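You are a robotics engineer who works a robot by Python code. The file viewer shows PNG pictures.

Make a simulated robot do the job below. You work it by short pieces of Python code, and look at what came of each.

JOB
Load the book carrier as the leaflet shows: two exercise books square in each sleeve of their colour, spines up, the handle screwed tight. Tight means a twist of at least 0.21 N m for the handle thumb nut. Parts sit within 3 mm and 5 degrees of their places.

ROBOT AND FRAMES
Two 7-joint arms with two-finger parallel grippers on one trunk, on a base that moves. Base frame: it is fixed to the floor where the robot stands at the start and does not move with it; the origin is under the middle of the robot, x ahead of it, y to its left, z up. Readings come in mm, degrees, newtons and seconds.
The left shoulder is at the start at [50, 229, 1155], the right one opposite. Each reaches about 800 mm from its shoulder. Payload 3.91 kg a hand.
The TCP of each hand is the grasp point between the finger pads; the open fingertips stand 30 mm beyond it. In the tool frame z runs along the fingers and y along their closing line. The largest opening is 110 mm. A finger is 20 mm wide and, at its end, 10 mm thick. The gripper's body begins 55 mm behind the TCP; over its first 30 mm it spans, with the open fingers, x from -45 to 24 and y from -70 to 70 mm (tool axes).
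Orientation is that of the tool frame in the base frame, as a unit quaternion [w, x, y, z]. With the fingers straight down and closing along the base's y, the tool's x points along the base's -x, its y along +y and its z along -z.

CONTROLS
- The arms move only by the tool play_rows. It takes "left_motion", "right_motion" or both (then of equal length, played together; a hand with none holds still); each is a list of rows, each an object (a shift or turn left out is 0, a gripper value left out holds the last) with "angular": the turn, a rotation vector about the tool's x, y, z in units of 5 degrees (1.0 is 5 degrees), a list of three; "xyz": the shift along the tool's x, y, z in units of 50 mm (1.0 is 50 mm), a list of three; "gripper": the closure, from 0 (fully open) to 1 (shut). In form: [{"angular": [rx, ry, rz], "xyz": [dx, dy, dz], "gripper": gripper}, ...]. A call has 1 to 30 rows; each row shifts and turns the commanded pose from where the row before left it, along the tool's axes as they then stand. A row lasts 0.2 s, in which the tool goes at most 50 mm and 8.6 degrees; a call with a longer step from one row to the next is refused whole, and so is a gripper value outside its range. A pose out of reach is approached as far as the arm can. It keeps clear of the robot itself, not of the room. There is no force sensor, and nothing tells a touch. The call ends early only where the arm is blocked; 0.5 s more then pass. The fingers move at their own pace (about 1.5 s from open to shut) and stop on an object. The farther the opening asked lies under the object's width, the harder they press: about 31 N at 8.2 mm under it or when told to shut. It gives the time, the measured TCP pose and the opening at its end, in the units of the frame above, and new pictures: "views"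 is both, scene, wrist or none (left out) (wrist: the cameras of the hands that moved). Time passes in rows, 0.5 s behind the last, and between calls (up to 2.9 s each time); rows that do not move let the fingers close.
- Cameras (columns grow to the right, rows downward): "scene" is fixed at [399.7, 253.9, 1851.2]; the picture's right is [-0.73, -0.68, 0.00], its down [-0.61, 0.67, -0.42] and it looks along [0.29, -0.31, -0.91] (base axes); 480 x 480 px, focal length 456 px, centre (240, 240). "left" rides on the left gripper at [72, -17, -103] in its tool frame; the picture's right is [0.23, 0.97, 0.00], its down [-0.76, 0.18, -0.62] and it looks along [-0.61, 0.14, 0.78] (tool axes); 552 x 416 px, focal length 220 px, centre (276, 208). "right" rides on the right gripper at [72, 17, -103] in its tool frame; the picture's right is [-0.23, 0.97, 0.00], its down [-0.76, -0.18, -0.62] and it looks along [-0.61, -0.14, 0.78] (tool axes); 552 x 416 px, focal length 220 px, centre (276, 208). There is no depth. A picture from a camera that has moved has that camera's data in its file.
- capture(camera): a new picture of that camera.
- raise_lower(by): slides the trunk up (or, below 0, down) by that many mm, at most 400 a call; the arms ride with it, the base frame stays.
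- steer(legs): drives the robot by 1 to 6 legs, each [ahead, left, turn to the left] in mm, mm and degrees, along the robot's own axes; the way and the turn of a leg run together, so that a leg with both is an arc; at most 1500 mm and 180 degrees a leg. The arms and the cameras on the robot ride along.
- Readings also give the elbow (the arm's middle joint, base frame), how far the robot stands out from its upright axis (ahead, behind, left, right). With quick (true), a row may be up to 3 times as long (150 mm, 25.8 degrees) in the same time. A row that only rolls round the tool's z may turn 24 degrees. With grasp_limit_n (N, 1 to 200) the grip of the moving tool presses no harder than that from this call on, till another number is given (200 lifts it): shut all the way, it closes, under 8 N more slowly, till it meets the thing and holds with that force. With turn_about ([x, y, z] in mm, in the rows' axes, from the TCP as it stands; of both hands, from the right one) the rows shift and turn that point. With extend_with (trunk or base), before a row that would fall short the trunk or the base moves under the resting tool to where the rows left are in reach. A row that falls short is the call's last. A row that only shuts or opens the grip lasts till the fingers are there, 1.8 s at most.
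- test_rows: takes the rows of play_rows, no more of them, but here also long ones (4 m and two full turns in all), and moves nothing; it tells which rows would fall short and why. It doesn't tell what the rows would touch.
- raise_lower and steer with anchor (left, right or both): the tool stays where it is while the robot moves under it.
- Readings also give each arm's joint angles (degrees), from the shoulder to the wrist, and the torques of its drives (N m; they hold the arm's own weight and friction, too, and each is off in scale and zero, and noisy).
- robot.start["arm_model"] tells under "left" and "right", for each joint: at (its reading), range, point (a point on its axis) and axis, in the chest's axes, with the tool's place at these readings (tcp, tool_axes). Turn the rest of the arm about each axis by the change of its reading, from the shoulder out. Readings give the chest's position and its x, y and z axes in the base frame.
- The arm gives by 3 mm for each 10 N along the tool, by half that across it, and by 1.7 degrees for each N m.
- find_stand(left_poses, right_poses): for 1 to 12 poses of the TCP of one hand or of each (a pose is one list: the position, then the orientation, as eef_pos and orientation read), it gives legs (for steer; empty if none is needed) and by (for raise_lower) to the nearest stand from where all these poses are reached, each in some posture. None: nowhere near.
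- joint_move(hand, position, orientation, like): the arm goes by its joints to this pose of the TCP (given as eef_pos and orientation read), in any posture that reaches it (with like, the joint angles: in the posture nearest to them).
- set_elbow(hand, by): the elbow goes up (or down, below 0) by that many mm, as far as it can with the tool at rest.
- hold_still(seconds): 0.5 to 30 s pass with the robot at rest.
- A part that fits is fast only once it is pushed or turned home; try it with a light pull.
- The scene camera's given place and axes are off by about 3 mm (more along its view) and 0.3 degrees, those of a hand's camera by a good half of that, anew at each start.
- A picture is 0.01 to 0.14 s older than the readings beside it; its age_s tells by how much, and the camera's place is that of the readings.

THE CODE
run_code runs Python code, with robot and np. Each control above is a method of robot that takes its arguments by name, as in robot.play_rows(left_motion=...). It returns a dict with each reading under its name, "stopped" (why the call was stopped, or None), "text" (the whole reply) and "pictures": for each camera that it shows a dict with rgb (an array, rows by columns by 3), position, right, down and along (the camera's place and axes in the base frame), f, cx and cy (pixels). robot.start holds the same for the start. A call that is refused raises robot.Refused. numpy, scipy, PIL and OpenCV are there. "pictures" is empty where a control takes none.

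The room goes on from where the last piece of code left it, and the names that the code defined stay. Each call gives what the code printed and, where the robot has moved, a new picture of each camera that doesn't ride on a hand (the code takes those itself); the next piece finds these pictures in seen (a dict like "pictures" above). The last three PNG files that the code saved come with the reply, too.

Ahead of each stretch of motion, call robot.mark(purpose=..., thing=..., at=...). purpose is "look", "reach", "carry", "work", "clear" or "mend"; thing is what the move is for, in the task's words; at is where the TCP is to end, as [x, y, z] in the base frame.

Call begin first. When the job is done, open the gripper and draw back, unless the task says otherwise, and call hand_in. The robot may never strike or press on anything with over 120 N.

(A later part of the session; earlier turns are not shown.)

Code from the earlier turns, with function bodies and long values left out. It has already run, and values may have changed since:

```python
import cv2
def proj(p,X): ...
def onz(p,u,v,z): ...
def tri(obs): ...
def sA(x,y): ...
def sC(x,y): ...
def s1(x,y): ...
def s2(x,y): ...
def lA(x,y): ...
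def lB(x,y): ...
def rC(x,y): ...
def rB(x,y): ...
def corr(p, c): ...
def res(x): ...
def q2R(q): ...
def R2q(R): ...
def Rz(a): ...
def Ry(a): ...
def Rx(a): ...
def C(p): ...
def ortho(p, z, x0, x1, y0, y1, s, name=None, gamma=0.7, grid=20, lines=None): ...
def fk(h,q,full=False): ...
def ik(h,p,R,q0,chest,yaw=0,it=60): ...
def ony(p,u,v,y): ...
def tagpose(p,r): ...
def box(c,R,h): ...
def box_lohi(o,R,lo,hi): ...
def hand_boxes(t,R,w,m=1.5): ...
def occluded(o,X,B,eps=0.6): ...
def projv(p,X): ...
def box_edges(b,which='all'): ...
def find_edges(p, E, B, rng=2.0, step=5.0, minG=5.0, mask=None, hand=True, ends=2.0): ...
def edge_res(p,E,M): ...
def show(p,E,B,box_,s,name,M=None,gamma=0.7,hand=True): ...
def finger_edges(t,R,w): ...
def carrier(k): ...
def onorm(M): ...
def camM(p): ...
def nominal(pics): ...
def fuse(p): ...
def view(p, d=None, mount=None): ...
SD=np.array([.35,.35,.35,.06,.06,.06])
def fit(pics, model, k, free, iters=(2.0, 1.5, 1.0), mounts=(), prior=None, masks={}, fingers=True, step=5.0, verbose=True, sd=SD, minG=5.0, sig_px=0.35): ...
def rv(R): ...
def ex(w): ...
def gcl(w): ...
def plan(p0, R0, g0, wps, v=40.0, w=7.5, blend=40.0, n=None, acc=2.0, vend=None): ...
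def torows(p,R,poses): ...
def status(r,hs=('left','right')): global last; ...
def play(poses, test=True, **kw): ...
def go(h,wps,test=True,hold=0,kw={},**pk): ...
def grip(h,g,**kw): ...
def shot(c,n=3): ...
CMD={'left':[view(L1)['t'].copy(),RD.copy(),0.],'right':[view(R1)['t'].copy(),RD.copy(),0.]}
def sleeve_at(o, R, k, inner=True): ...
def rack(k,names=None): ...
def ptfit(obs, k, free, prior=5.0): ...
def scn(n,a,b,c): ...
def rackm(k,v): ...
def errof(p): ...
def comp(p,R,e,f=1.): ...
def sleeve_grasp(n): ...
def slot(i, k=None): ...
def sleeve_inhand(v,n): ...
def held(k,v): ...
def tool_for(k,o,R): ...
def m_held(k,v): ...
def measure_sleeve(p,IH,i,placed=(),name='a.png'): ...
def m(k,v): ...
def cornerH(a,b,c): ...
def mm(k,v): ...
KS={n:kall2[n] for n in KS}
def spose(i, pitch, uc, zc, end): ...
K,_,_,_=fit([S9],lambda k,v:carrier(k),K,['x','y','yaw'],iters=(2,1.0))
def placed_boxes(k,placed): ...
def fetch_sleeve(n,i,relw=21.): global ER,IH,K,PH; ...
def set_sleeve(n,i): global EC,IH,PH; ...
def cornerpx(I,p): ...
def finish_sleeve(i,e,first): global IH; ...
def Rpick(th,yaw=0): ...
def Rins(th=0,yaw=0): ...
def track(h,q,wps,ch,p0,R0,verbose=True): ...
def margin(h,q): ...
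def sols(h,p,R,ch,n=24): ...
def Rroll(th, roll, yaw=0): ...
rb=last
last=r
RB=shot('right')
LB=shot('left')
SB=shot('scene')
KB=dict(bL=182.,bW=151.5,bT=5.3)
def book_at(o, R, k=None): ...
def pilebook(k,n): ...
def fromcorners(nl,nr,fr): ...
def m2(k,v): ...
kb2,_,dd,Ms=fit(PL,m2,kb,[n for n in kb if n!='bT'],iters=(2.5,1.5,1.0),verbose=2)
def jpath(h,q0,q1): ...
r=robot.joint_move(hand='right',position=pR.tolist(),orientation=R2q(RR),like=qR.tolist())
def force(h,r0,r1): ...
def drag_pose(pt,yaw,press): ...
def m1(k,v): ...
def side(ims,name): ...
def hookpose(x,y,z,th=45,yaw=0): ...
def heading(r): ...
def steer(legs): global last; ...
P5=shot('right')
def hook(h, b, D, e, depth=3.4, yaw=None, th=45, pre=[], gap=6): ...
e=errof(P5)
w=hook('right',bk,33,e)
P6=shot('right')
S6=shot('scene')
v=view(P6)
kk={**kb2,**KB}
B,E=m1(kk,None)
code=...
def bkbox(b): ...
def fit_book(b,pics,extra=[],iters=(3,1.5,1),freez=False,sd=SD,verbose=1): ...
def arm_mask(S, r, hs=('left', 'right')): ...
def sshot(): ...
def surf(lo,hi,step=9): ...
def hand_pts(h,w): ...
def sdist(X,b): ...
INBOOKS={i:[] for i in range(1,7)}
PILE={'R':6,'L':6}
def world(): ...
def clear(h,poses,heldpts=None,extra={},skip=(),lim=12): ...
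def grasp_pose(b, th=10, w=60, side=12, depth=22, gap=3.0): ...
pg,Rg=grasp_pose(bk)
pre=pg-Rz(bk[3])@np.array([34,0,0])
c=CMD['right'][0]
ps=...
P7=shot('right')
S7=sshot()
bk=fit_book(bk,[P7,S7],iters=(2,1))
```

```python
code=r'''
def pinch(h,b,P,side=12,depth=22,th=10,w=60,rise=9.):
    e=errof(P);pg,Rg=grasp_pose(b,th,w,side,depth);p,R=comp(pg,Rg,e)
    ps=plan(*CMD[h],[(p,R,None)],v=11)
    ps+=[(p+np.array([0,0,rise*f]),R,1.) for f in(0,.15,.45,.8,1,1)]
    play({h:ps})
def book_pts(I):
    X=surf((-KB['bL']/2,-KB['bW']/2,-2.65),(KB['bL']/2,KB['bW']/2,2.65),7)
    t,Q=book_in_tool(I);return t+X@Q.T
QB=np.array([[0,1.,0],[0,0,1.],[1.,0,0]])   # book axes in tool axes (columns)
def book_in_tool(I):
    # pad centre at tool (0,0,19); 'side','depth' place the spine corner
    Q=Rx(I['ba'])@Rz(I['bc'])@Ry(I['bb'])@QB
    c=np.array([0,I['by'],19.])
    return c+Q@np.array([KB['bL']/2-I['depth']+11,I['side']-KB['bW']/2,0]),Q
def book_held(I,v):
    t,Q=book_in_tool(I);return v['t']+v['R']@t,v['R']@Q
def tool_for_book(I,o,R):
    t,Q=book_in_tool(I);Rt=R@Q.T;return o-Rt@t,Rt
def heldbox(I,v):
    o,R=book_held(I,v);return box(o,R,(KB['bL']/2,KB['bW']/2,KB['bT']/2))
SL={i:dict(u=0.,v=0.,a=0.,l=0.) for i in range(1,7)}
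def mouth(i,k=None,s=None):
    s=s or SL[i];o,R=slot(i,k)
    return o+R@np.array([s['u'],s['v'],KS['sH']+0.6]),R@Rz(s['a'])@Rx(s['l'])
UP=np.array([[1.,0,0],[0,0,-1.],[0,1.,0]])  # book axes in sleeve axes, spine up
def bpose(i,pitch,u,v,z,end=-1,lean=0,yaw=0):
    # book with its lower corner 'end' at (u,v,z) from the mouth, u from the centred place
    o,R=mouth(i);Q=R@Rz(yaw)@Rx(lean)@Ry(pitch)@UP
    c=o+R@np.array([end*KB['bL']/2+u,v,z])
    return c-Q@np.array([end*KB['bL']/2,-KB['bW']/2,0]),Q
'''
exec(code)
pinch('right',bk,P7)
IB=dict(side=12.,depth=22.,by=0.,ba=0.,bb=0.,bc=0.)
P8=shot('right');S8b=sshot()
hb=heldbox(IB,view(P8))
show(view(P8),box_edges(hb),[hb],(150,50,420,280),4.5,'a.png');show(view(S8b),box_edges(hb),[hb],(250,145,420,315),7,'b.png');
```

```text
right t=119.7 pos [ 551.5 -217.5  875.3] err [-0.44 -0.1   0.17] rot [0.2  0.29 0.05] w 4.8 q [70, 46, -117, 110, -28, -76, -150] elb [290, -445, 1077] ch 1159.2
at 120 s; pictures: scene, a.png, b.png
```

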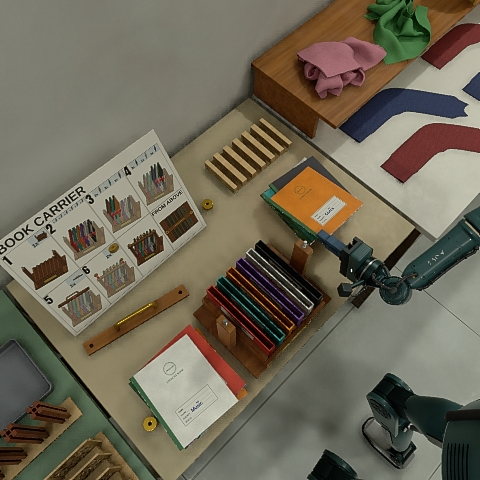

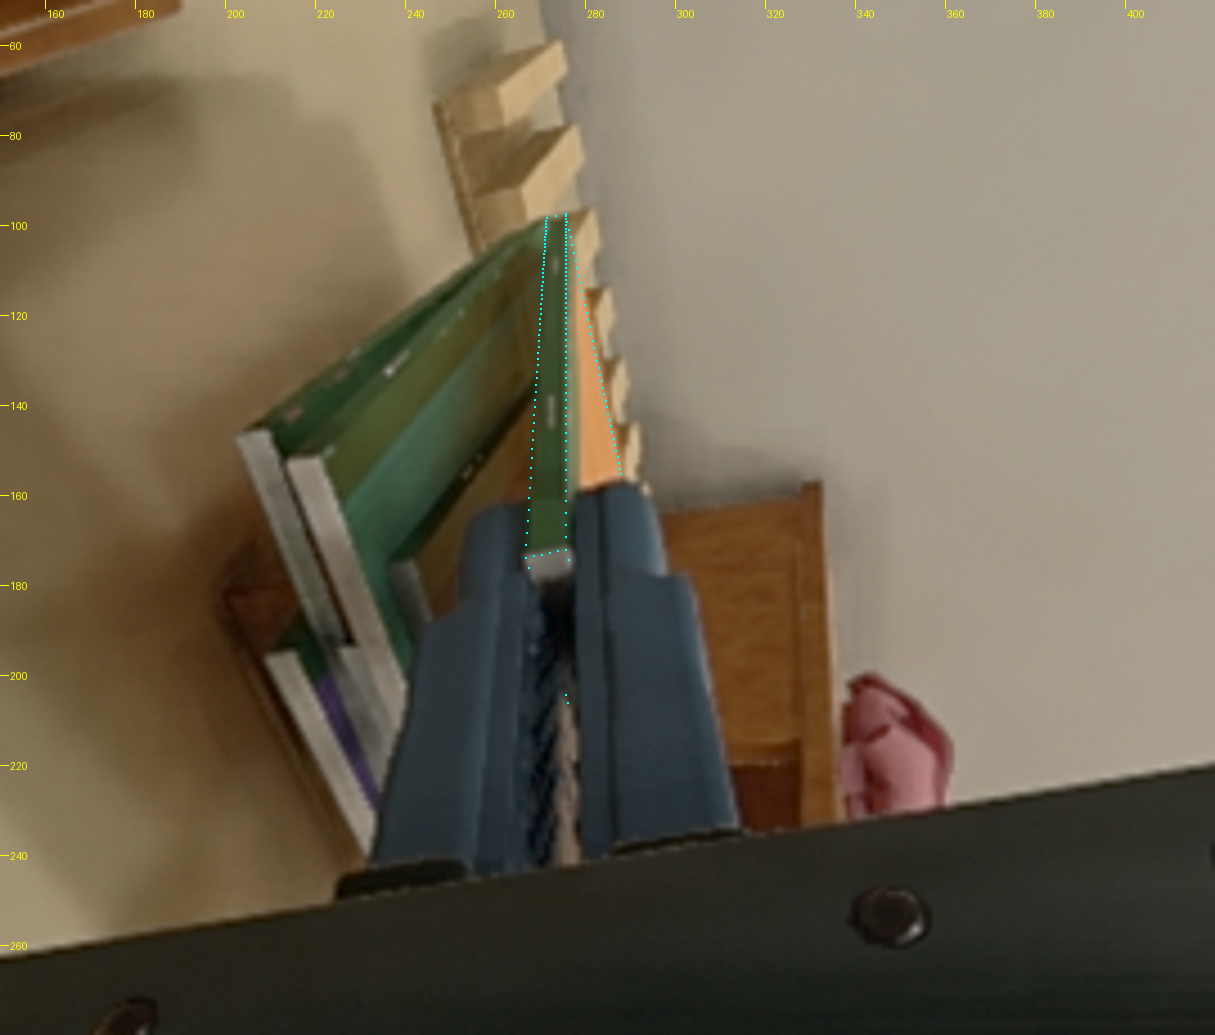

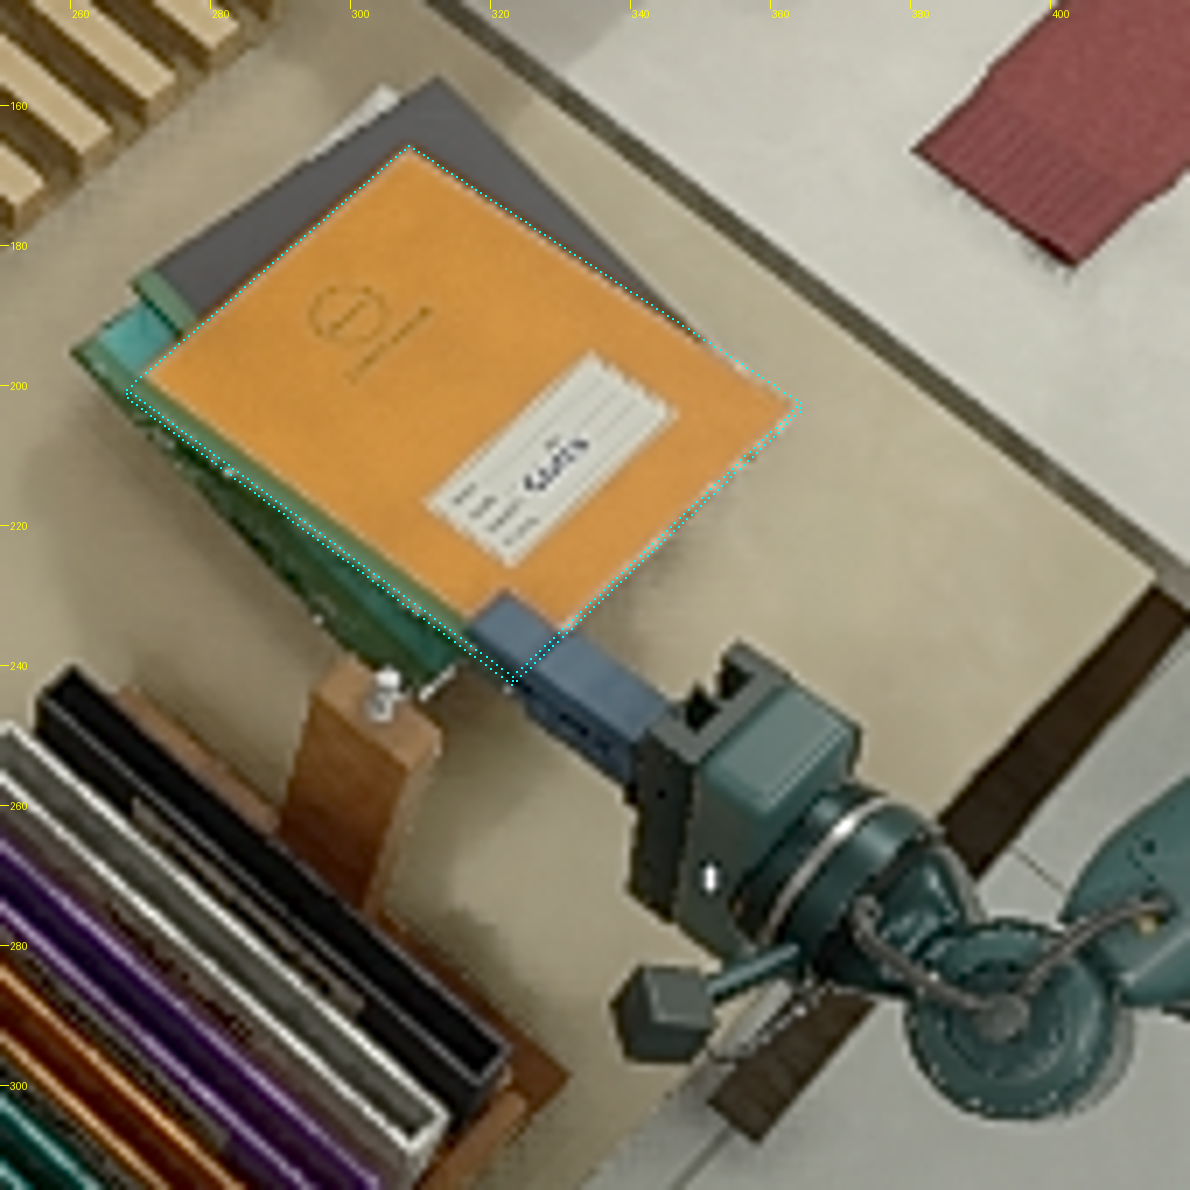

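```python
code=r'''
def fit_inhand(I,P,pics,extra=[],free=('side','depth','bb','ba','bc','by'),pr=None,iters=(2.5,1.5,1),verbose=1):
    HVw=view(P)
    def m(k,v):
        hb=heldbox(k,v if v['cam']==P['cam'] else HVw);return [hb]+extra,box_edges(hb)
    pr=pr or {'by':(0,.25),'ba':(0,.4),'bc':(0,.4),'bb':(I['bb'],1),'side':(I['side'],1.5),'depth':(I['depth'],1.5)}
    k,_,dd,Ms=fit(pics,m,I,list(free),iters=iters,prior=pr,verbose=verbose,step=3.5,sd=SD*0.05)
    return k
def sleeves_model(k,v,ids=range(1,7)):
    B,E=carrier(k)
    for i in range(1,7):
        s={n:k.get(n+str(i),SL[i][n]) for n in 'uval'}
        b,e=sleeve_at(*mouth(i,k,s),KS);B+=b
        if i in ids:E+=e
    return B,E
def fit_sleeves(pics,ids=range(1,7),extra=[],freeK=True,iters=(1.6,1.0),sd=SD*1.5):
    global K
    k=dict(K);fr=[];pr={}
    for i in ids:
        for n,s in zip('uval',(1,.8,.25,.15)):k[n+str(i)]=SL[i][n];fr.append(n+str(i));pr[n+str(i)]=(SL[i][n],s)
    def m(k,v):
        B,E=sleeves_model(k,v,ids);return B+extra,E
    k,_,dd,Ms=fit(pics,m,k,fr+(['x','y','yaw'] if freeK else []),iters=iters,prior=pr,verbose=0,sd=sd,step=6)
    for i in ids:SL[i]={n:k[n+str(i)] for n in 'uval'}
    K={n:k[n] for n in K}
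    for p,d in zip([p for p in pics if p['cam']!='scene'],dd):p['d']=d
    print('K',round(K['x'],2),round(K['y'],2),round(K['yaw'],2),{i:[round(float(x),2) for x in SL[i].values()] for i in ids})
'''
exec(code)
IB=fit_inhand(IB,P8,[P8,S8b])
arm_mask(SB,{**rb,**{k_:v_ for k_,v_ in r.items() if 'left' in k_ or 'right' in k_}},hs=())
fit_sleeves([SB,S7,RB,LB])
B,E=sleeves_model(K,None);show(view(SB),E,B,(195,230,335,370),10,'a.png');show(view(RB),E,B,(340,40,552,240),6,'b.png')
ph,Rh=tool_for_book(IB,*bpose(3,-3,2.5,0,9));print(ph)
c=CMD['right'][0];a=bk[3]
ps=plan(*CMD['right'],[(c+[-5,0,70],Rpick(0,a),None,35),([520,-190,1075],Rroll(0,45,a),None,60),([ph[0]+5,-70,1145],Rh,None,50),([ph[0]+3,ph[1],1120],Rh,None,35),(ph,Rh,None)],v=36,w=7,vend=4)
clear('right',ps,book_pts(IB),lim=15)
```

```text
side=12.48(0.25) depth=21.98(0.36) bb=0.26(0.17) ba=-0.16(0.10) bc=0.32(0.24) by=0.09(0.17)
  right 51 med 0.15;  scene 87 med 0.32;
K 572.38 -11.8 -1.55 {1: [0.31, 0.28, -0.02, 0.0], 2: [-0.2, 0.1, -0.02, 0.03], 3: [0.61, 0.24, -0.03, -0.02], 4: [0.8, 0.07, 0.02, 0.0], 5: [0.31, -0.73, -0.07, 0.03], 6: [0.28, -0.08, -0.01, -0.0]}
[ 469.25    6.8  1046.63]
close: {('held', 'pileR'): (8.0, 0), ('held', 'studpostR'): (13.3, 14), ('held', 'sl3'): (8.8, 21)} rows 22
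at 120 s; pictures: a.png, b.png
```

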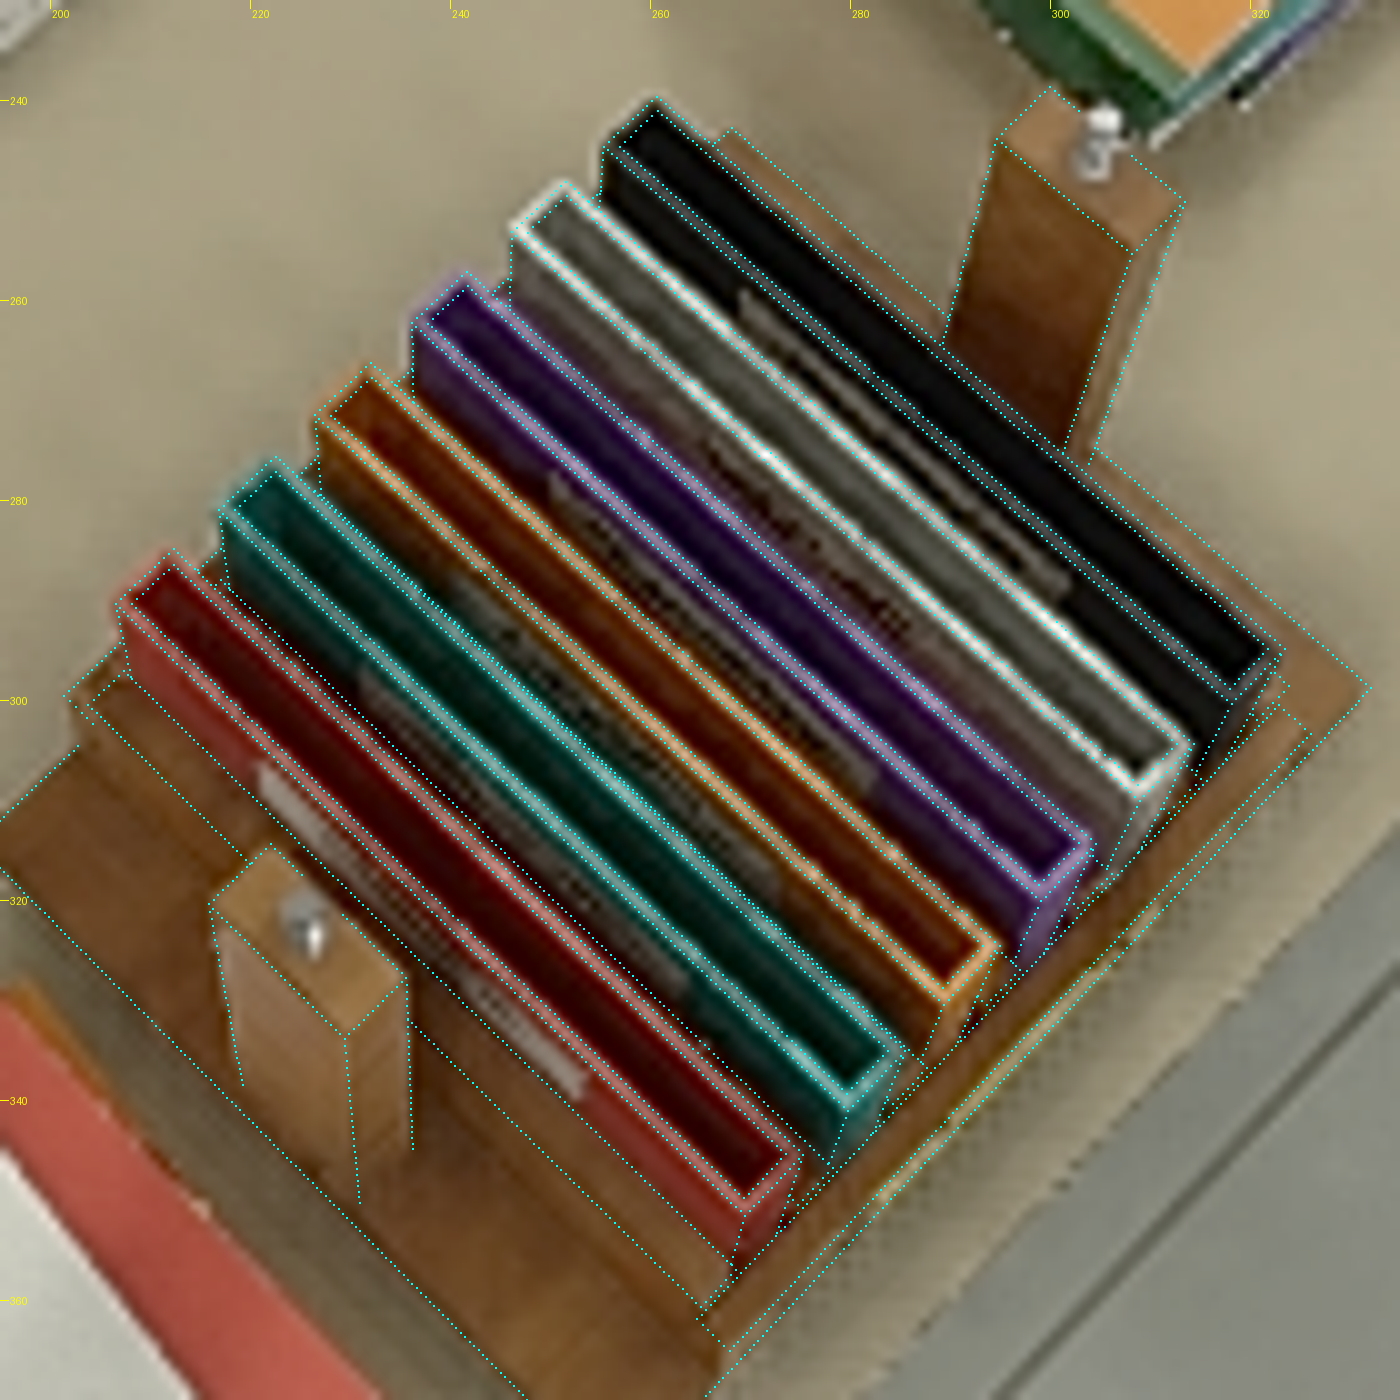

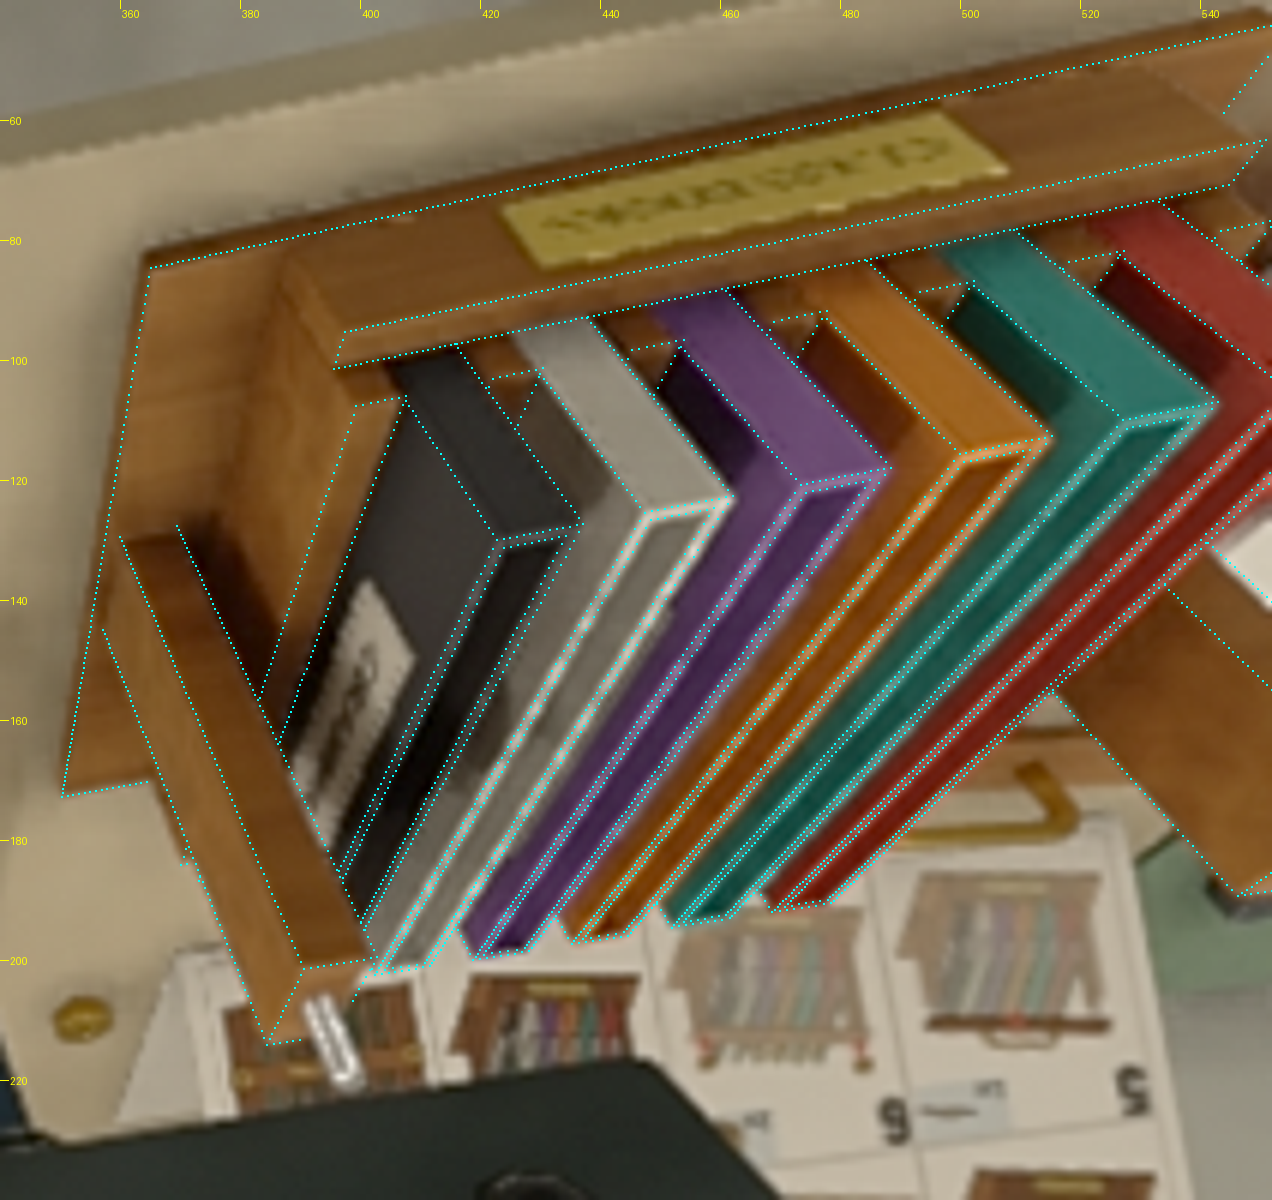

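```python
ps=plan(*CMD['right'],[(c+[-5,0,70],Rpick(0,a),None,35),([520,-195,1085],Rroll(0,45,a),None,60),([ph[0]+15,-75,1152],Rh,None,50),([ph[0]+3,ph[1],1125],Rh,None,35),(ph,Rh,None)],v=36,w=7,vend=4)
clear('right',ps,book_pts(IB),lim=20)
robot.mark(purpose='carry',thing='orange exercise book',at=tool_for_book(IB,*bpose(3,0,0,-3,-102.5))[0].tolist())
play({'right':ps})
P9=shot('right');S9=sshot()
code=r'''
def inbook_boxes(k=None):
    B=[]
    for i in range(1,7):
        o,R=mouth(i,k)
        for v in INBOOKS[i]:B.append(box_lohi(o,R,(-92.5,v-3.4,-100),(92.5,v+3.4,50)))
    return B
def hover_model(k,v,Pc,HVw,i):
    B,E=sleeves_model(k,v)
    hb=heldbox(k,v if v['cam']==Pc else HVw)
    return B+[hb]+inbook_boxes(k),E+box_edges(hb)
def report(I,v,i):
    o,R=book_held(I,v);mo,mR=mouth(i);out=[]
    for a in(-1,1):out.append(mR.T@(o+R@np.array([a*KB['bL']/2,-KB['bW']/2,0])-mo)-[a*KB['bL']/2,0,0])
    print('  near corner',out[0],'far corner',out[1],'rot',np.degrees(rv(mR.T@R@UP.T)));return out
'''
exec(code)
kk={**K,**IB};B,E=hover_model(kk,view(P9),'right',view(P9),3)
show(view(P9),E,B,(130,60,430,280),5,'a.png');show(view(S9),E,B,(200,220,350,370),9.5,'b.png');report(IB,view(P9),3)
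```

```text
close: {('cam', 'sl6'): (17.9, 0), ('held', 'pileR'): (8.1, 0), ('held', 'sl3'): (8.8, 21)} rows 22
right t=124.6 pos [ 469.9    7.5 1047.8] err [0.65 0.7  1.17] rot [ 0.05 -0.02  0.12] w 4.8 q [56, 11, -87, 119, -37, -104, -103] elb [334, -277, 986] ch 1157.2
  near corner [3.03 0.73 9.19] far corner [ 2.79  1.19 18.67] rot [-0.02 -2.97  0.14]
at 125 s; pictures: scene, a.png, b.png
```

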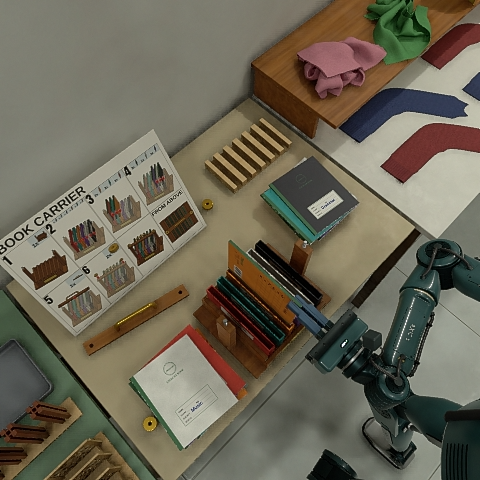

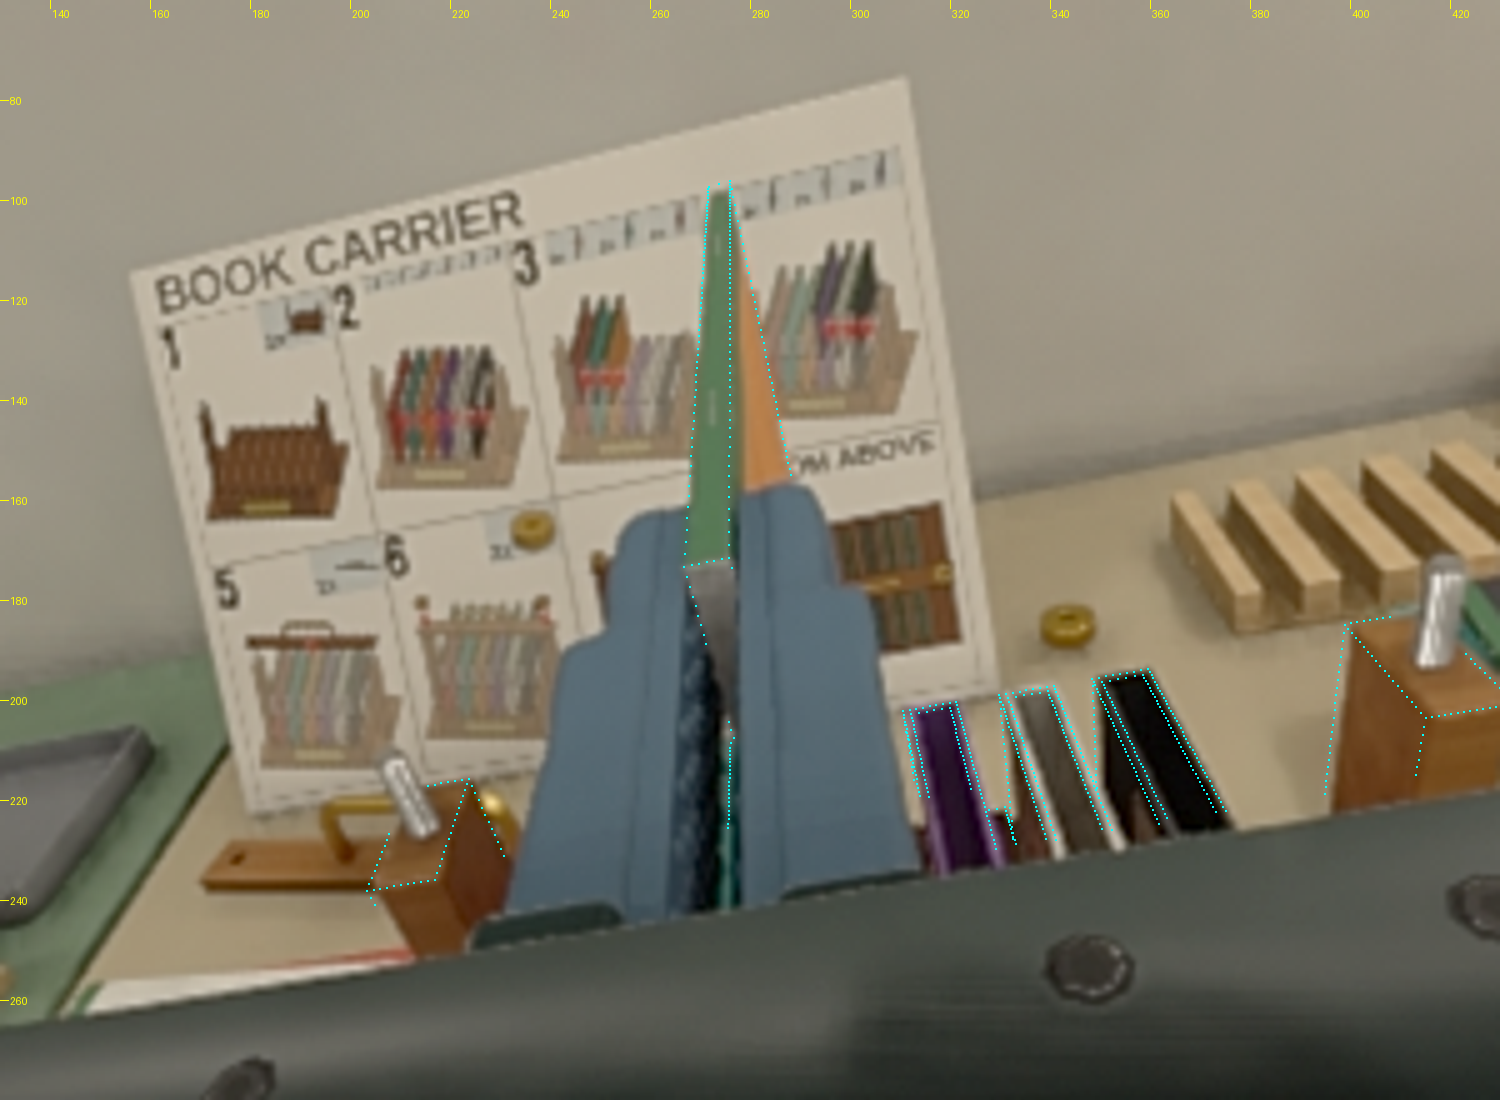

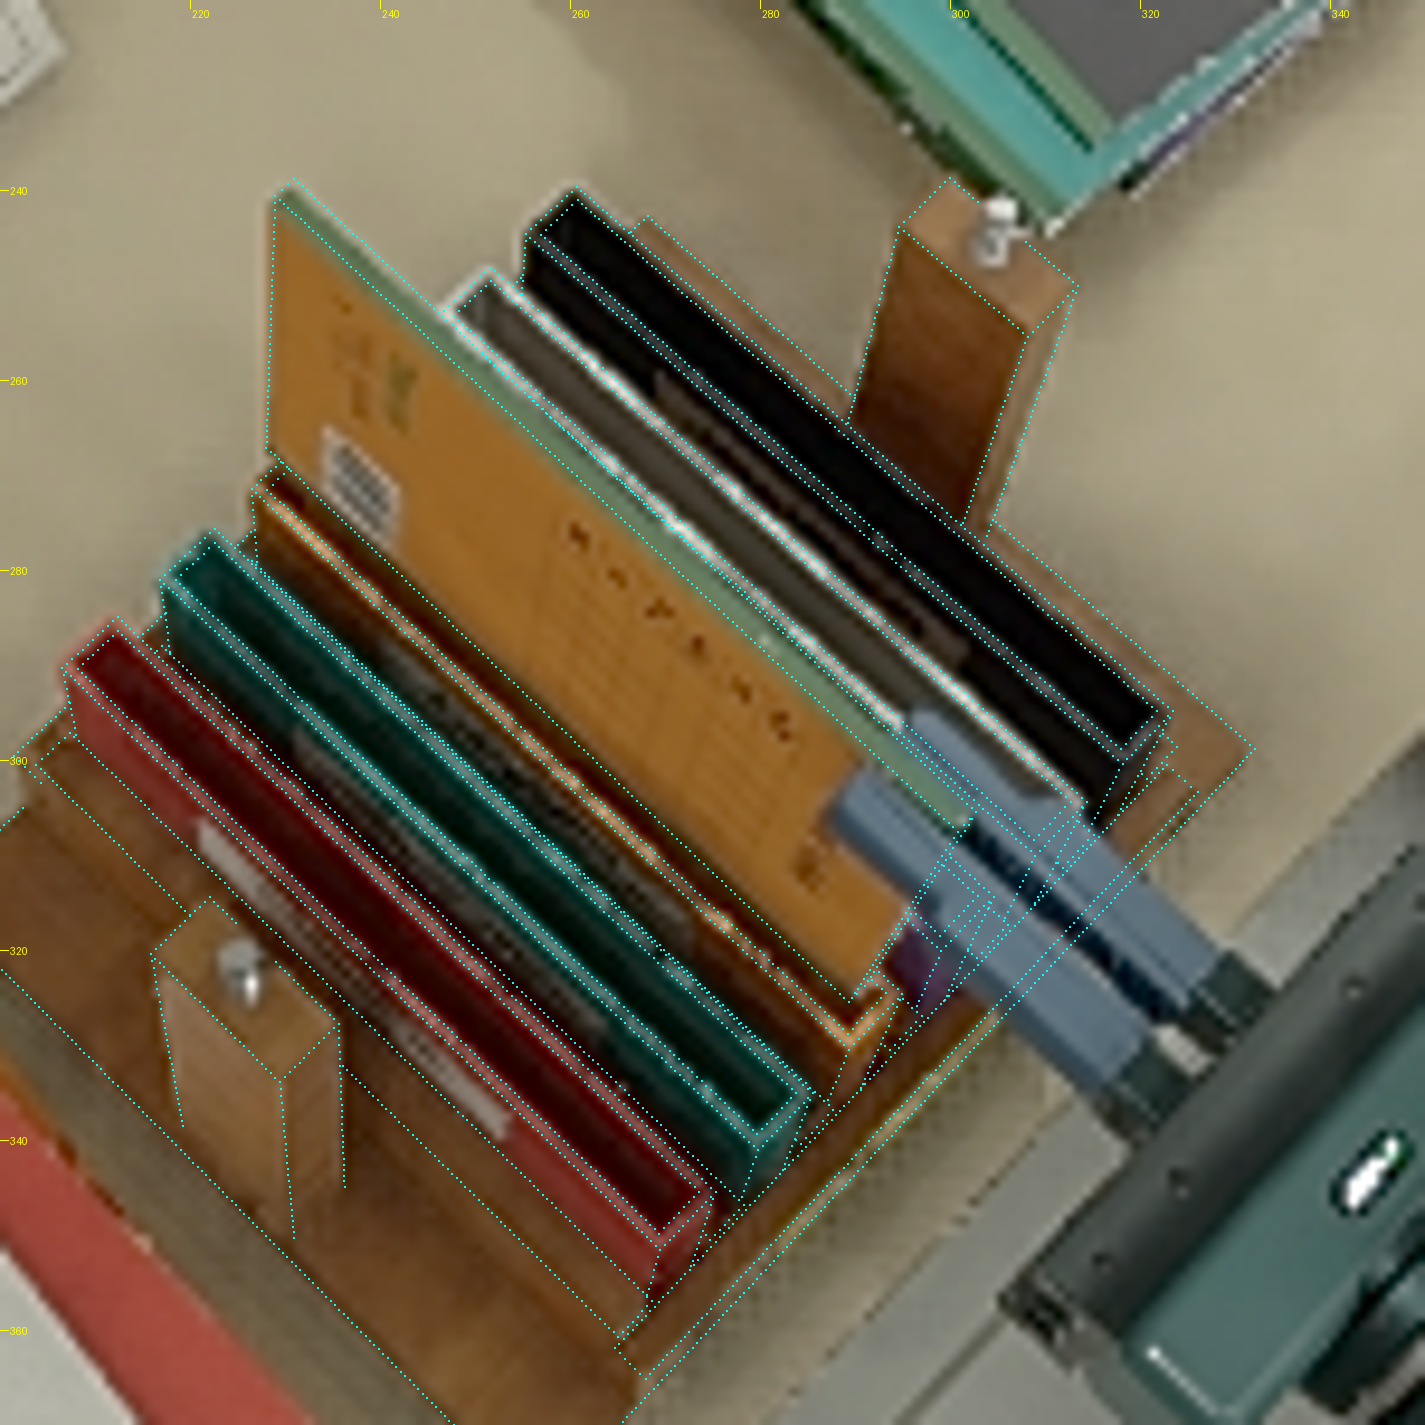

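```python
code=r'''
def measure_book(I,P,S,i,names=('a.png','b.png'),pr=None,dims=False,iters=(2.2,1.5,1.0),sd=SD*2):
    st={}
    def m(k,v):
        if v['cam']==P['cam']:st['v']=v
        if dims:
            KB['bL']=k['bL'];KB['bT']=k['bT'];KB['bW']=k['bW'];KS['sL']=k['sL']
        return hover_model(k,v,P['cam'],st['v'],i)
    k={**K,**I};fr=list(I)
    pr={**{'by':(0,.25),'ba':(0,.3),'bc':(0,.3),'bb':(I['bb'],.6),'side':(I['side'],.6),'depth':(I['depth'],.6)},**(pr or {})}
    for n,s in zip('uva',(.5,.4,.15)):k[n+str(i)]=SL[i][n];fr.append(n+str(i));pr[n+str(i)]=(SL[i][n],s)
    if dims:
        k.update(KB);k['sL']=KS['sL'];fr+=['bL','bT','bW','sL']
    k,_,dd,Ms=fit([P,S],m,k,fr,iters=iters,prior=pr,verbose=2,step=4,sd=sd)
    P['d']=dd[0];I2={n:k[n] for n in I}
    for n in 'uva':SL[i][n]=k[n+str(i)]
    v=view(P);B,E=m(k,v);cs=report(I2,v,i)
    if names:
        c=proj(view(S),book_held(I2,v)[0])
        side([show(v,E,B,(190,70,390,270),3.6,None),show(view(S),E,B,(c[0]-55,c[1]-55,c[0]+55,c[1]+55),7,None)],names[0])
    return I2,cs
'''
exec(code)
KBs=dict(KB);sLs=KS['sL']
I2,cs=measure_book(IB,P9,S9,3,dims=True)
print(KB,KS['sL']);KB.update(KBs);KS['sL']=sLs
I2,cs=measure_book(IB,P9,S9,3)
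```

```text
side=12.68(0.30) depth=22.18(0.51) by=0.27(0.14) ba=-0.07(0.10) bb=-0.16(0.30) bc=-0.07(0.23) u3=0.99(0.30) v3=0.31(0.23) a3=-0.01(0.13) bL=182.78(0.86) bT=5.38(0.24) bW=145.79(2.68) sL=190.18(0.37)
  right 141 med 0.2;  scene 638 med 0.16;
   d [ 0.8   0.6  -0.35  0.07 -0.01  0.18]
  near corner [ 1.93  0.41 15.08] far corner [ 1.74  1.67 23.21] rot [-0.33 -2.55  0.39]
{'bL': np.float64(182.78333369296806), 'bW': np.float64(145.7896296227082), 'bT': np.float64(5.382147848840642)} 190.1758806618298
side=12.65(0.27) depth=21.99(0.40) by=0.36(0.13) ba=-0.08(0.10) bb=0.08(0.26) bc=-0.39(0.16) u3=1.17(0.31) v3=0.31(0.23) a3=0.01(0.13)
  right 138 med 0.2;  scene 633 med 0.16;
   d [ 0.85  0.62 -0.36  0.06 -0.01  0.17]
  near corner [ 2.88 -0.45  9.03] far corner [ 2.65  0.71 17.95] rot [-0.67 -2.8   0.35]
at 125 s; pictures: a.png
```

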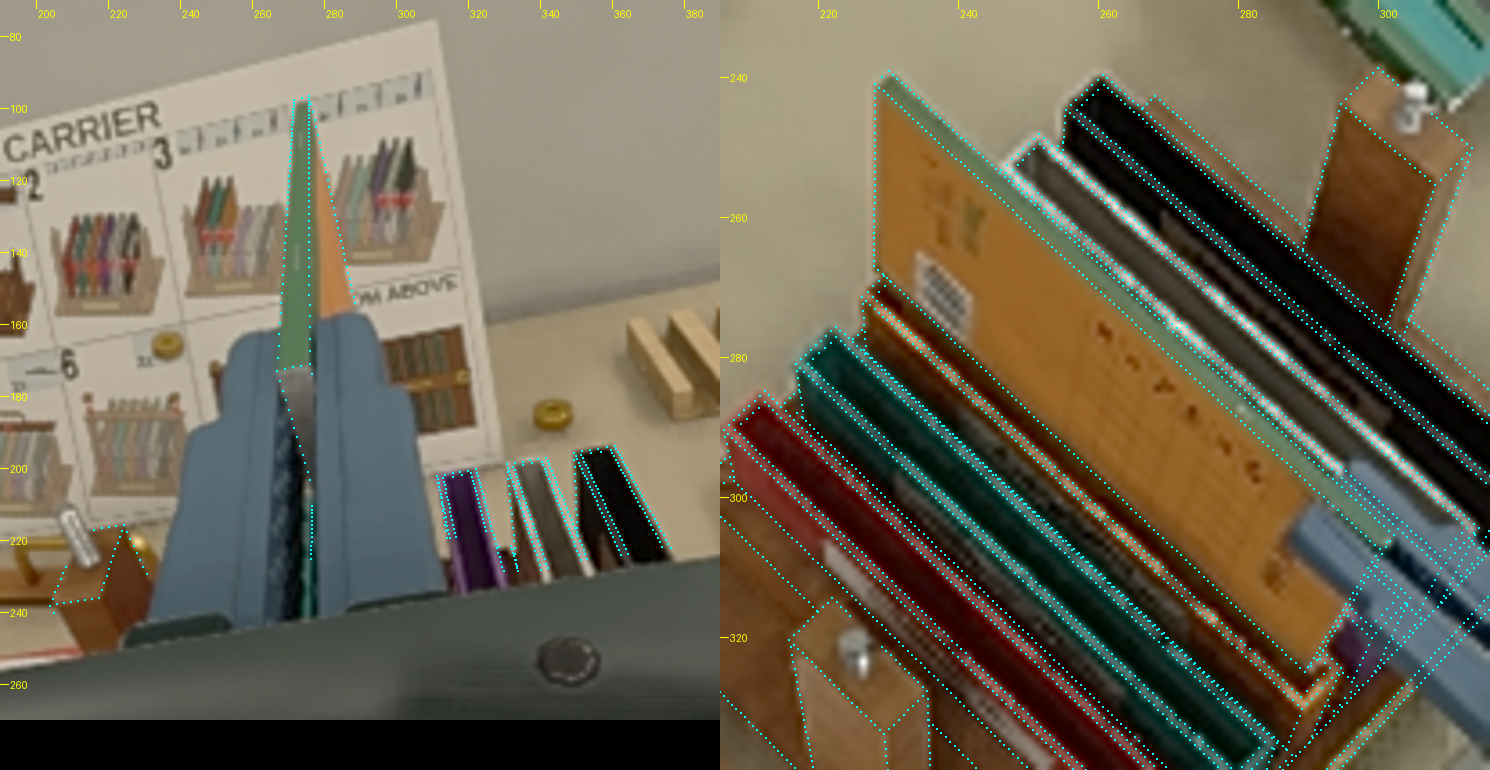

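```python
KS['sL']=190.0;KS['se']=2.5
IB,cs=measure_book(IB,P9,S9,3,pr={'bc':(0,.12),'ba':(0,.15)},names=None)
e=errof(P9);print(e[0],np.degrees(rv(e[1])))
def bwps(i,I,e,L): return [comp(*tool_for_book(I,*bpose(i,a,u,v,z,lean=ln)),e)+(None,b) for a,u,v,z,ln,b in L]
r0=last
go('right',bwps(3,IB,e,[(-3,3,0,-4,0,1),(-3,-0.7,0,-6.3,0,1),(-1.5,-0.5,0,-17,0,0)]),v=5,w=1.0)
P10=shot('right');S10=sshot();print(force('right',r0,last))
I3,cs=measure_book(IB,P10,S10,3,pr={'bc':(0,.12),'ba':(0,.15)});e2=errof(P10);print(e2[0],np.degrees(rv(e2[1])))
```

```text
side=12.76(0.27) depth=22.21(0.37) by=0.34(0.13) ba=-0.06(0.08) bb=-0.03(0.24) bc=-0.10(0.11) u3=1.26(0.29) v3=0.32(0.23) a3=0.02(0.13)
  right 141 med 0.2;  scene 639 med 0.17;
   d [ 0.83  0.58 -0.33  0.06  0.    0.19]
  near corner [2.23 0.25 9.15] far corner [ 2.03  1.46 17.67] rot [-0.38 -2.67  0.37]
[ 1.45  1.31 -0.14] [0.04 0.03 0.33]
right t=126.5 pos [ 468.7    4.2 1022.2] err [-0.63 -1.5   1.45] rot [ 0.06 -0.06 -0.07] w 4.8 q [50, 12, -86, 117, -42, -102, -103] elb [317, -282, 966] ch 1159.2
[ 1.39 -0.18 -0.08]
side=12.55(0.27) depth=22.00(0.38) by=0.23(0.13) ba=-0.09(0.08) bb=-0.08(0.24) bc=0.02(0.12) u3=0.65(0.32) v3=0.18(0.23) a3=0.01(0.13)
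  right 201 med 0.23;  scene 621 med 0.15;
   d [ 0.26  1.24  0.33  0.11 -0.03  0.16]
  near corner [ -1.52  -0.83 -15.99] far corner [ -1.59  -1.62 -10.9 ] rot [ 0.16 -1.6  -0.25]
[-0.66 -0.02  1.04] [ 0.07 -0.11  0.1 ]
at 127 s; pictures: scene, a.png
```

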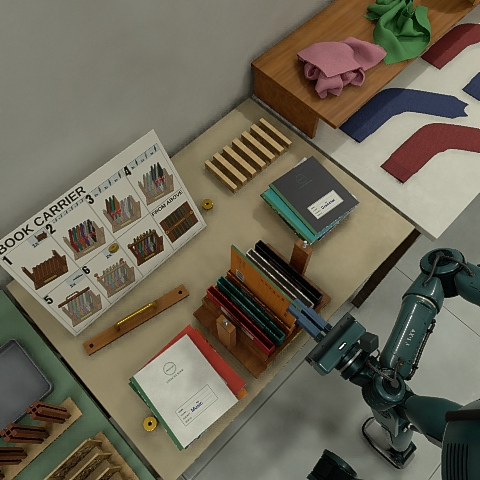

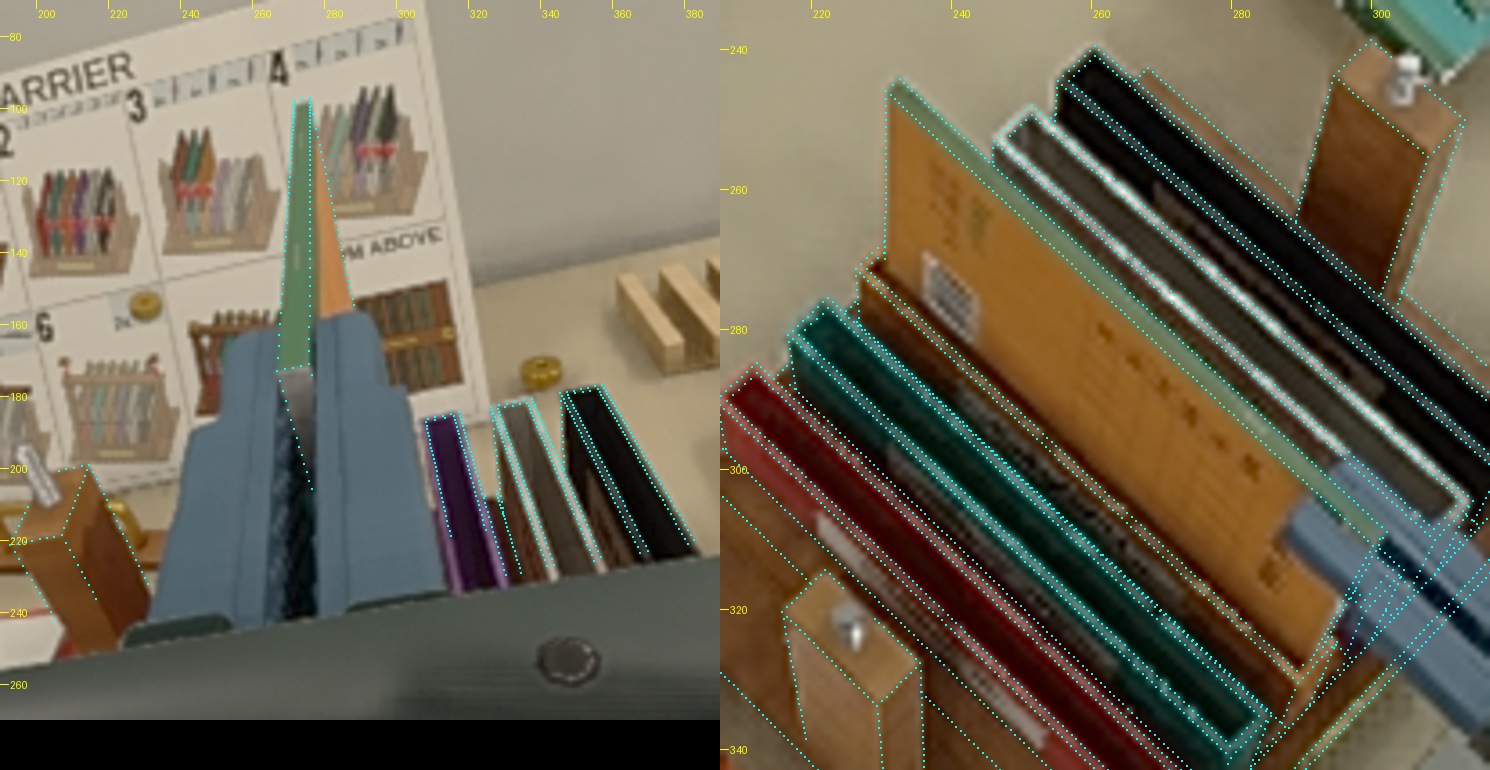

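```python
em=(e[0]*.3+e2[0]*.7,ex(rv(e[1])*.3+rv(e2[1])*.7))
r0=last
go('right',bwps(3,IB,em,[(0,0,-1.5,-40,0,10),(0,0,-2.9,-85,0,8),(0,0,-2.9,-103.5,0,0)]),v=14,w=1.0,vend=4)
P11=shot('right');S11=sshot();print(force('right',r0,last))
I3,cs=measure_book(IB,P11,S11,3,pr={'bc':(0,.12),'ba':(0,.15)});e3=errof(P11);print(e3[0],np.degrees(rv(e3[1])))
```

```text
right t=128.7 pos [474.4   4.4 936.7] err [0.14 0.9  3.02] rot [ 0.14 -0.36 -0.14] w 4.8 q [44, 13, -91, 107, -47, -96, -92] elb [293, -288, 940] ch 1158.5
[3.23 0.16 5.16]
side=12.15(0.32) depth=22.45(0.48) by=0.15(0.14) ba=-0.10(0.08) bb=-0.07(0.33) bc=-0.01(0.12) u3=0.54(0.40) v3=0.11(0.19) a3=-0.01(0.12)
  right 614 med 0.16;  scene 693 med 0.15;
   d [ 1.48  0.09  0.42  0.06 -0.03  0.04]
  near corner [   1.32   -1.71 -101.92] far corner [   1.32   -2.69 -100.93] rot [ 0.15 -0.31 -0.31]
[0.67 1.   2.82] [ 0.11 -0.42 -0.12]
at 129 s; pictures: scene, a.png
```

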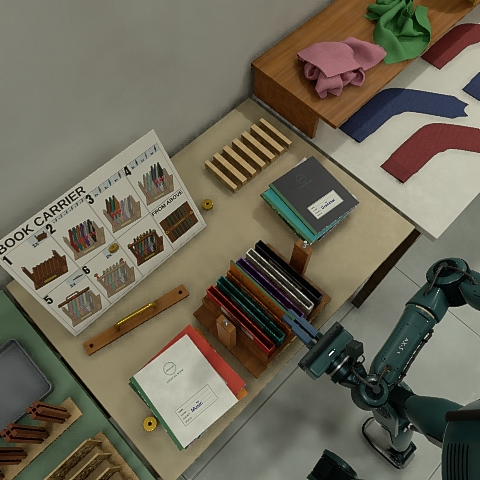

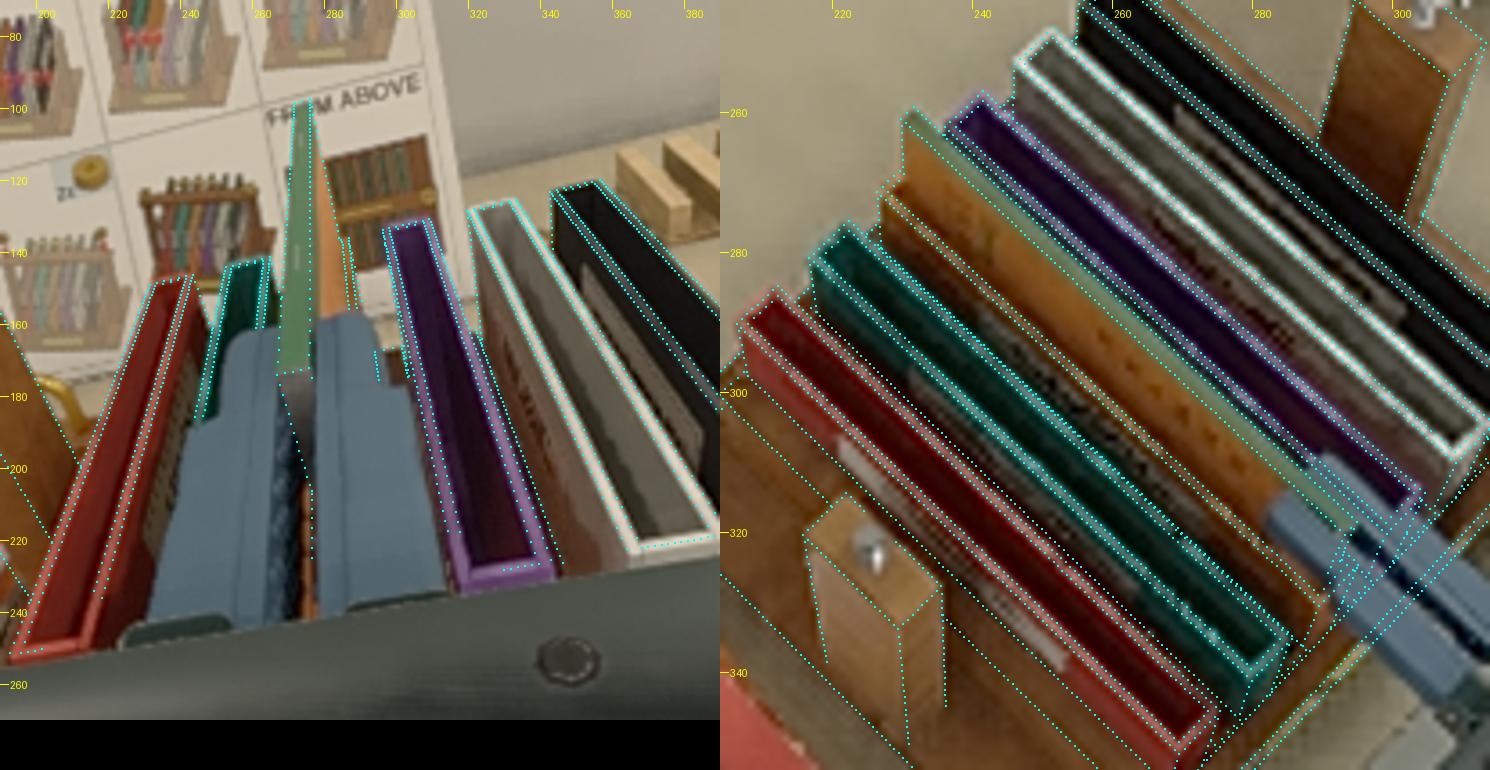

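```python
code=r'''
def ztop(n): return 811.7+5.3*n
def find_top(S,pile,name='c.png',init=None):
    z=ztop(PILE[pile]);c=np.array({'R':[673,-292],'L':[565,240]}[pile]);V=view(S)
    im=np.array(ortho(V,z,c[0]-140,c[0]+140,c[1]-130,c[1]+130,1,gamma=1,grid=1000)).astype(float)
    if init is None:
        col=np.median(im[120:150,100:160].reshape(-1,3),0)
        n=im/np.maximum(im.sum(2,keepdims=True),1);nc=col/col.sum()
        m=(np.linalg.norm(n-nc,axis=2)<0.035)&(np.abs(np.log(np.maximum(im.sum(2),1)/col.sum()))<0.33)
        m=m.astype(np.float32);best=(-1e9,)
        for a in np.arange(-14,10.1,1):
            T=np.zeros((221,191),np.float32)
            for (hl,hw,val) in((96,76.5,-2.),(91,72,1.)):
                pts=[(95-(Rz(a)@[sx*hl,sy*hw,0])[1],110-(Rz(a)@[sx*hl,sy*hw,0])[0]) for sx,sy in((1,1),(1,-1),(-1,-1),(-1,1))]
                cv2.fillConvexPoly(T,np.round(pts).astype(np.int32),val)
            r=cv2.matchTemplate(m,T,cv2.TM_CCORR);_,mx,_,loc=cv2.minMaxLoc(r)
            if mx>best[0]:best=(mx,a,loc)
        _,a,loc=best;o=np.array([c[0]+140-(loc[1]+110.5),c[1]+130-(loc[0]+95.5),z])+Rz(a)@[0,3.8,0]
        init=[o[0],o[1],z,a]
    b=fit_book(init,[S],iters=(1.5,1.0))
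    bx=bkbox(b)
    if name: ortho(V,z,c[0]-140,c[0]+140,c[1]-130,c[1]+130,3,name,lines=box_edges(bx,'top'))
    return b
'''
exec(code)
bk=find_top(S11,'R');print(bk)
```

```text
x=669.75(0.40) y=-313.06(0.43) a=-10.09(0.37)
  scene 43 med 0.25;
[np.float64(669.7518191570591), np.float64(-313.06190248640814), 838.2, np.float64(-10.093766013298717)]
at 129 s; pictures: c.png
```

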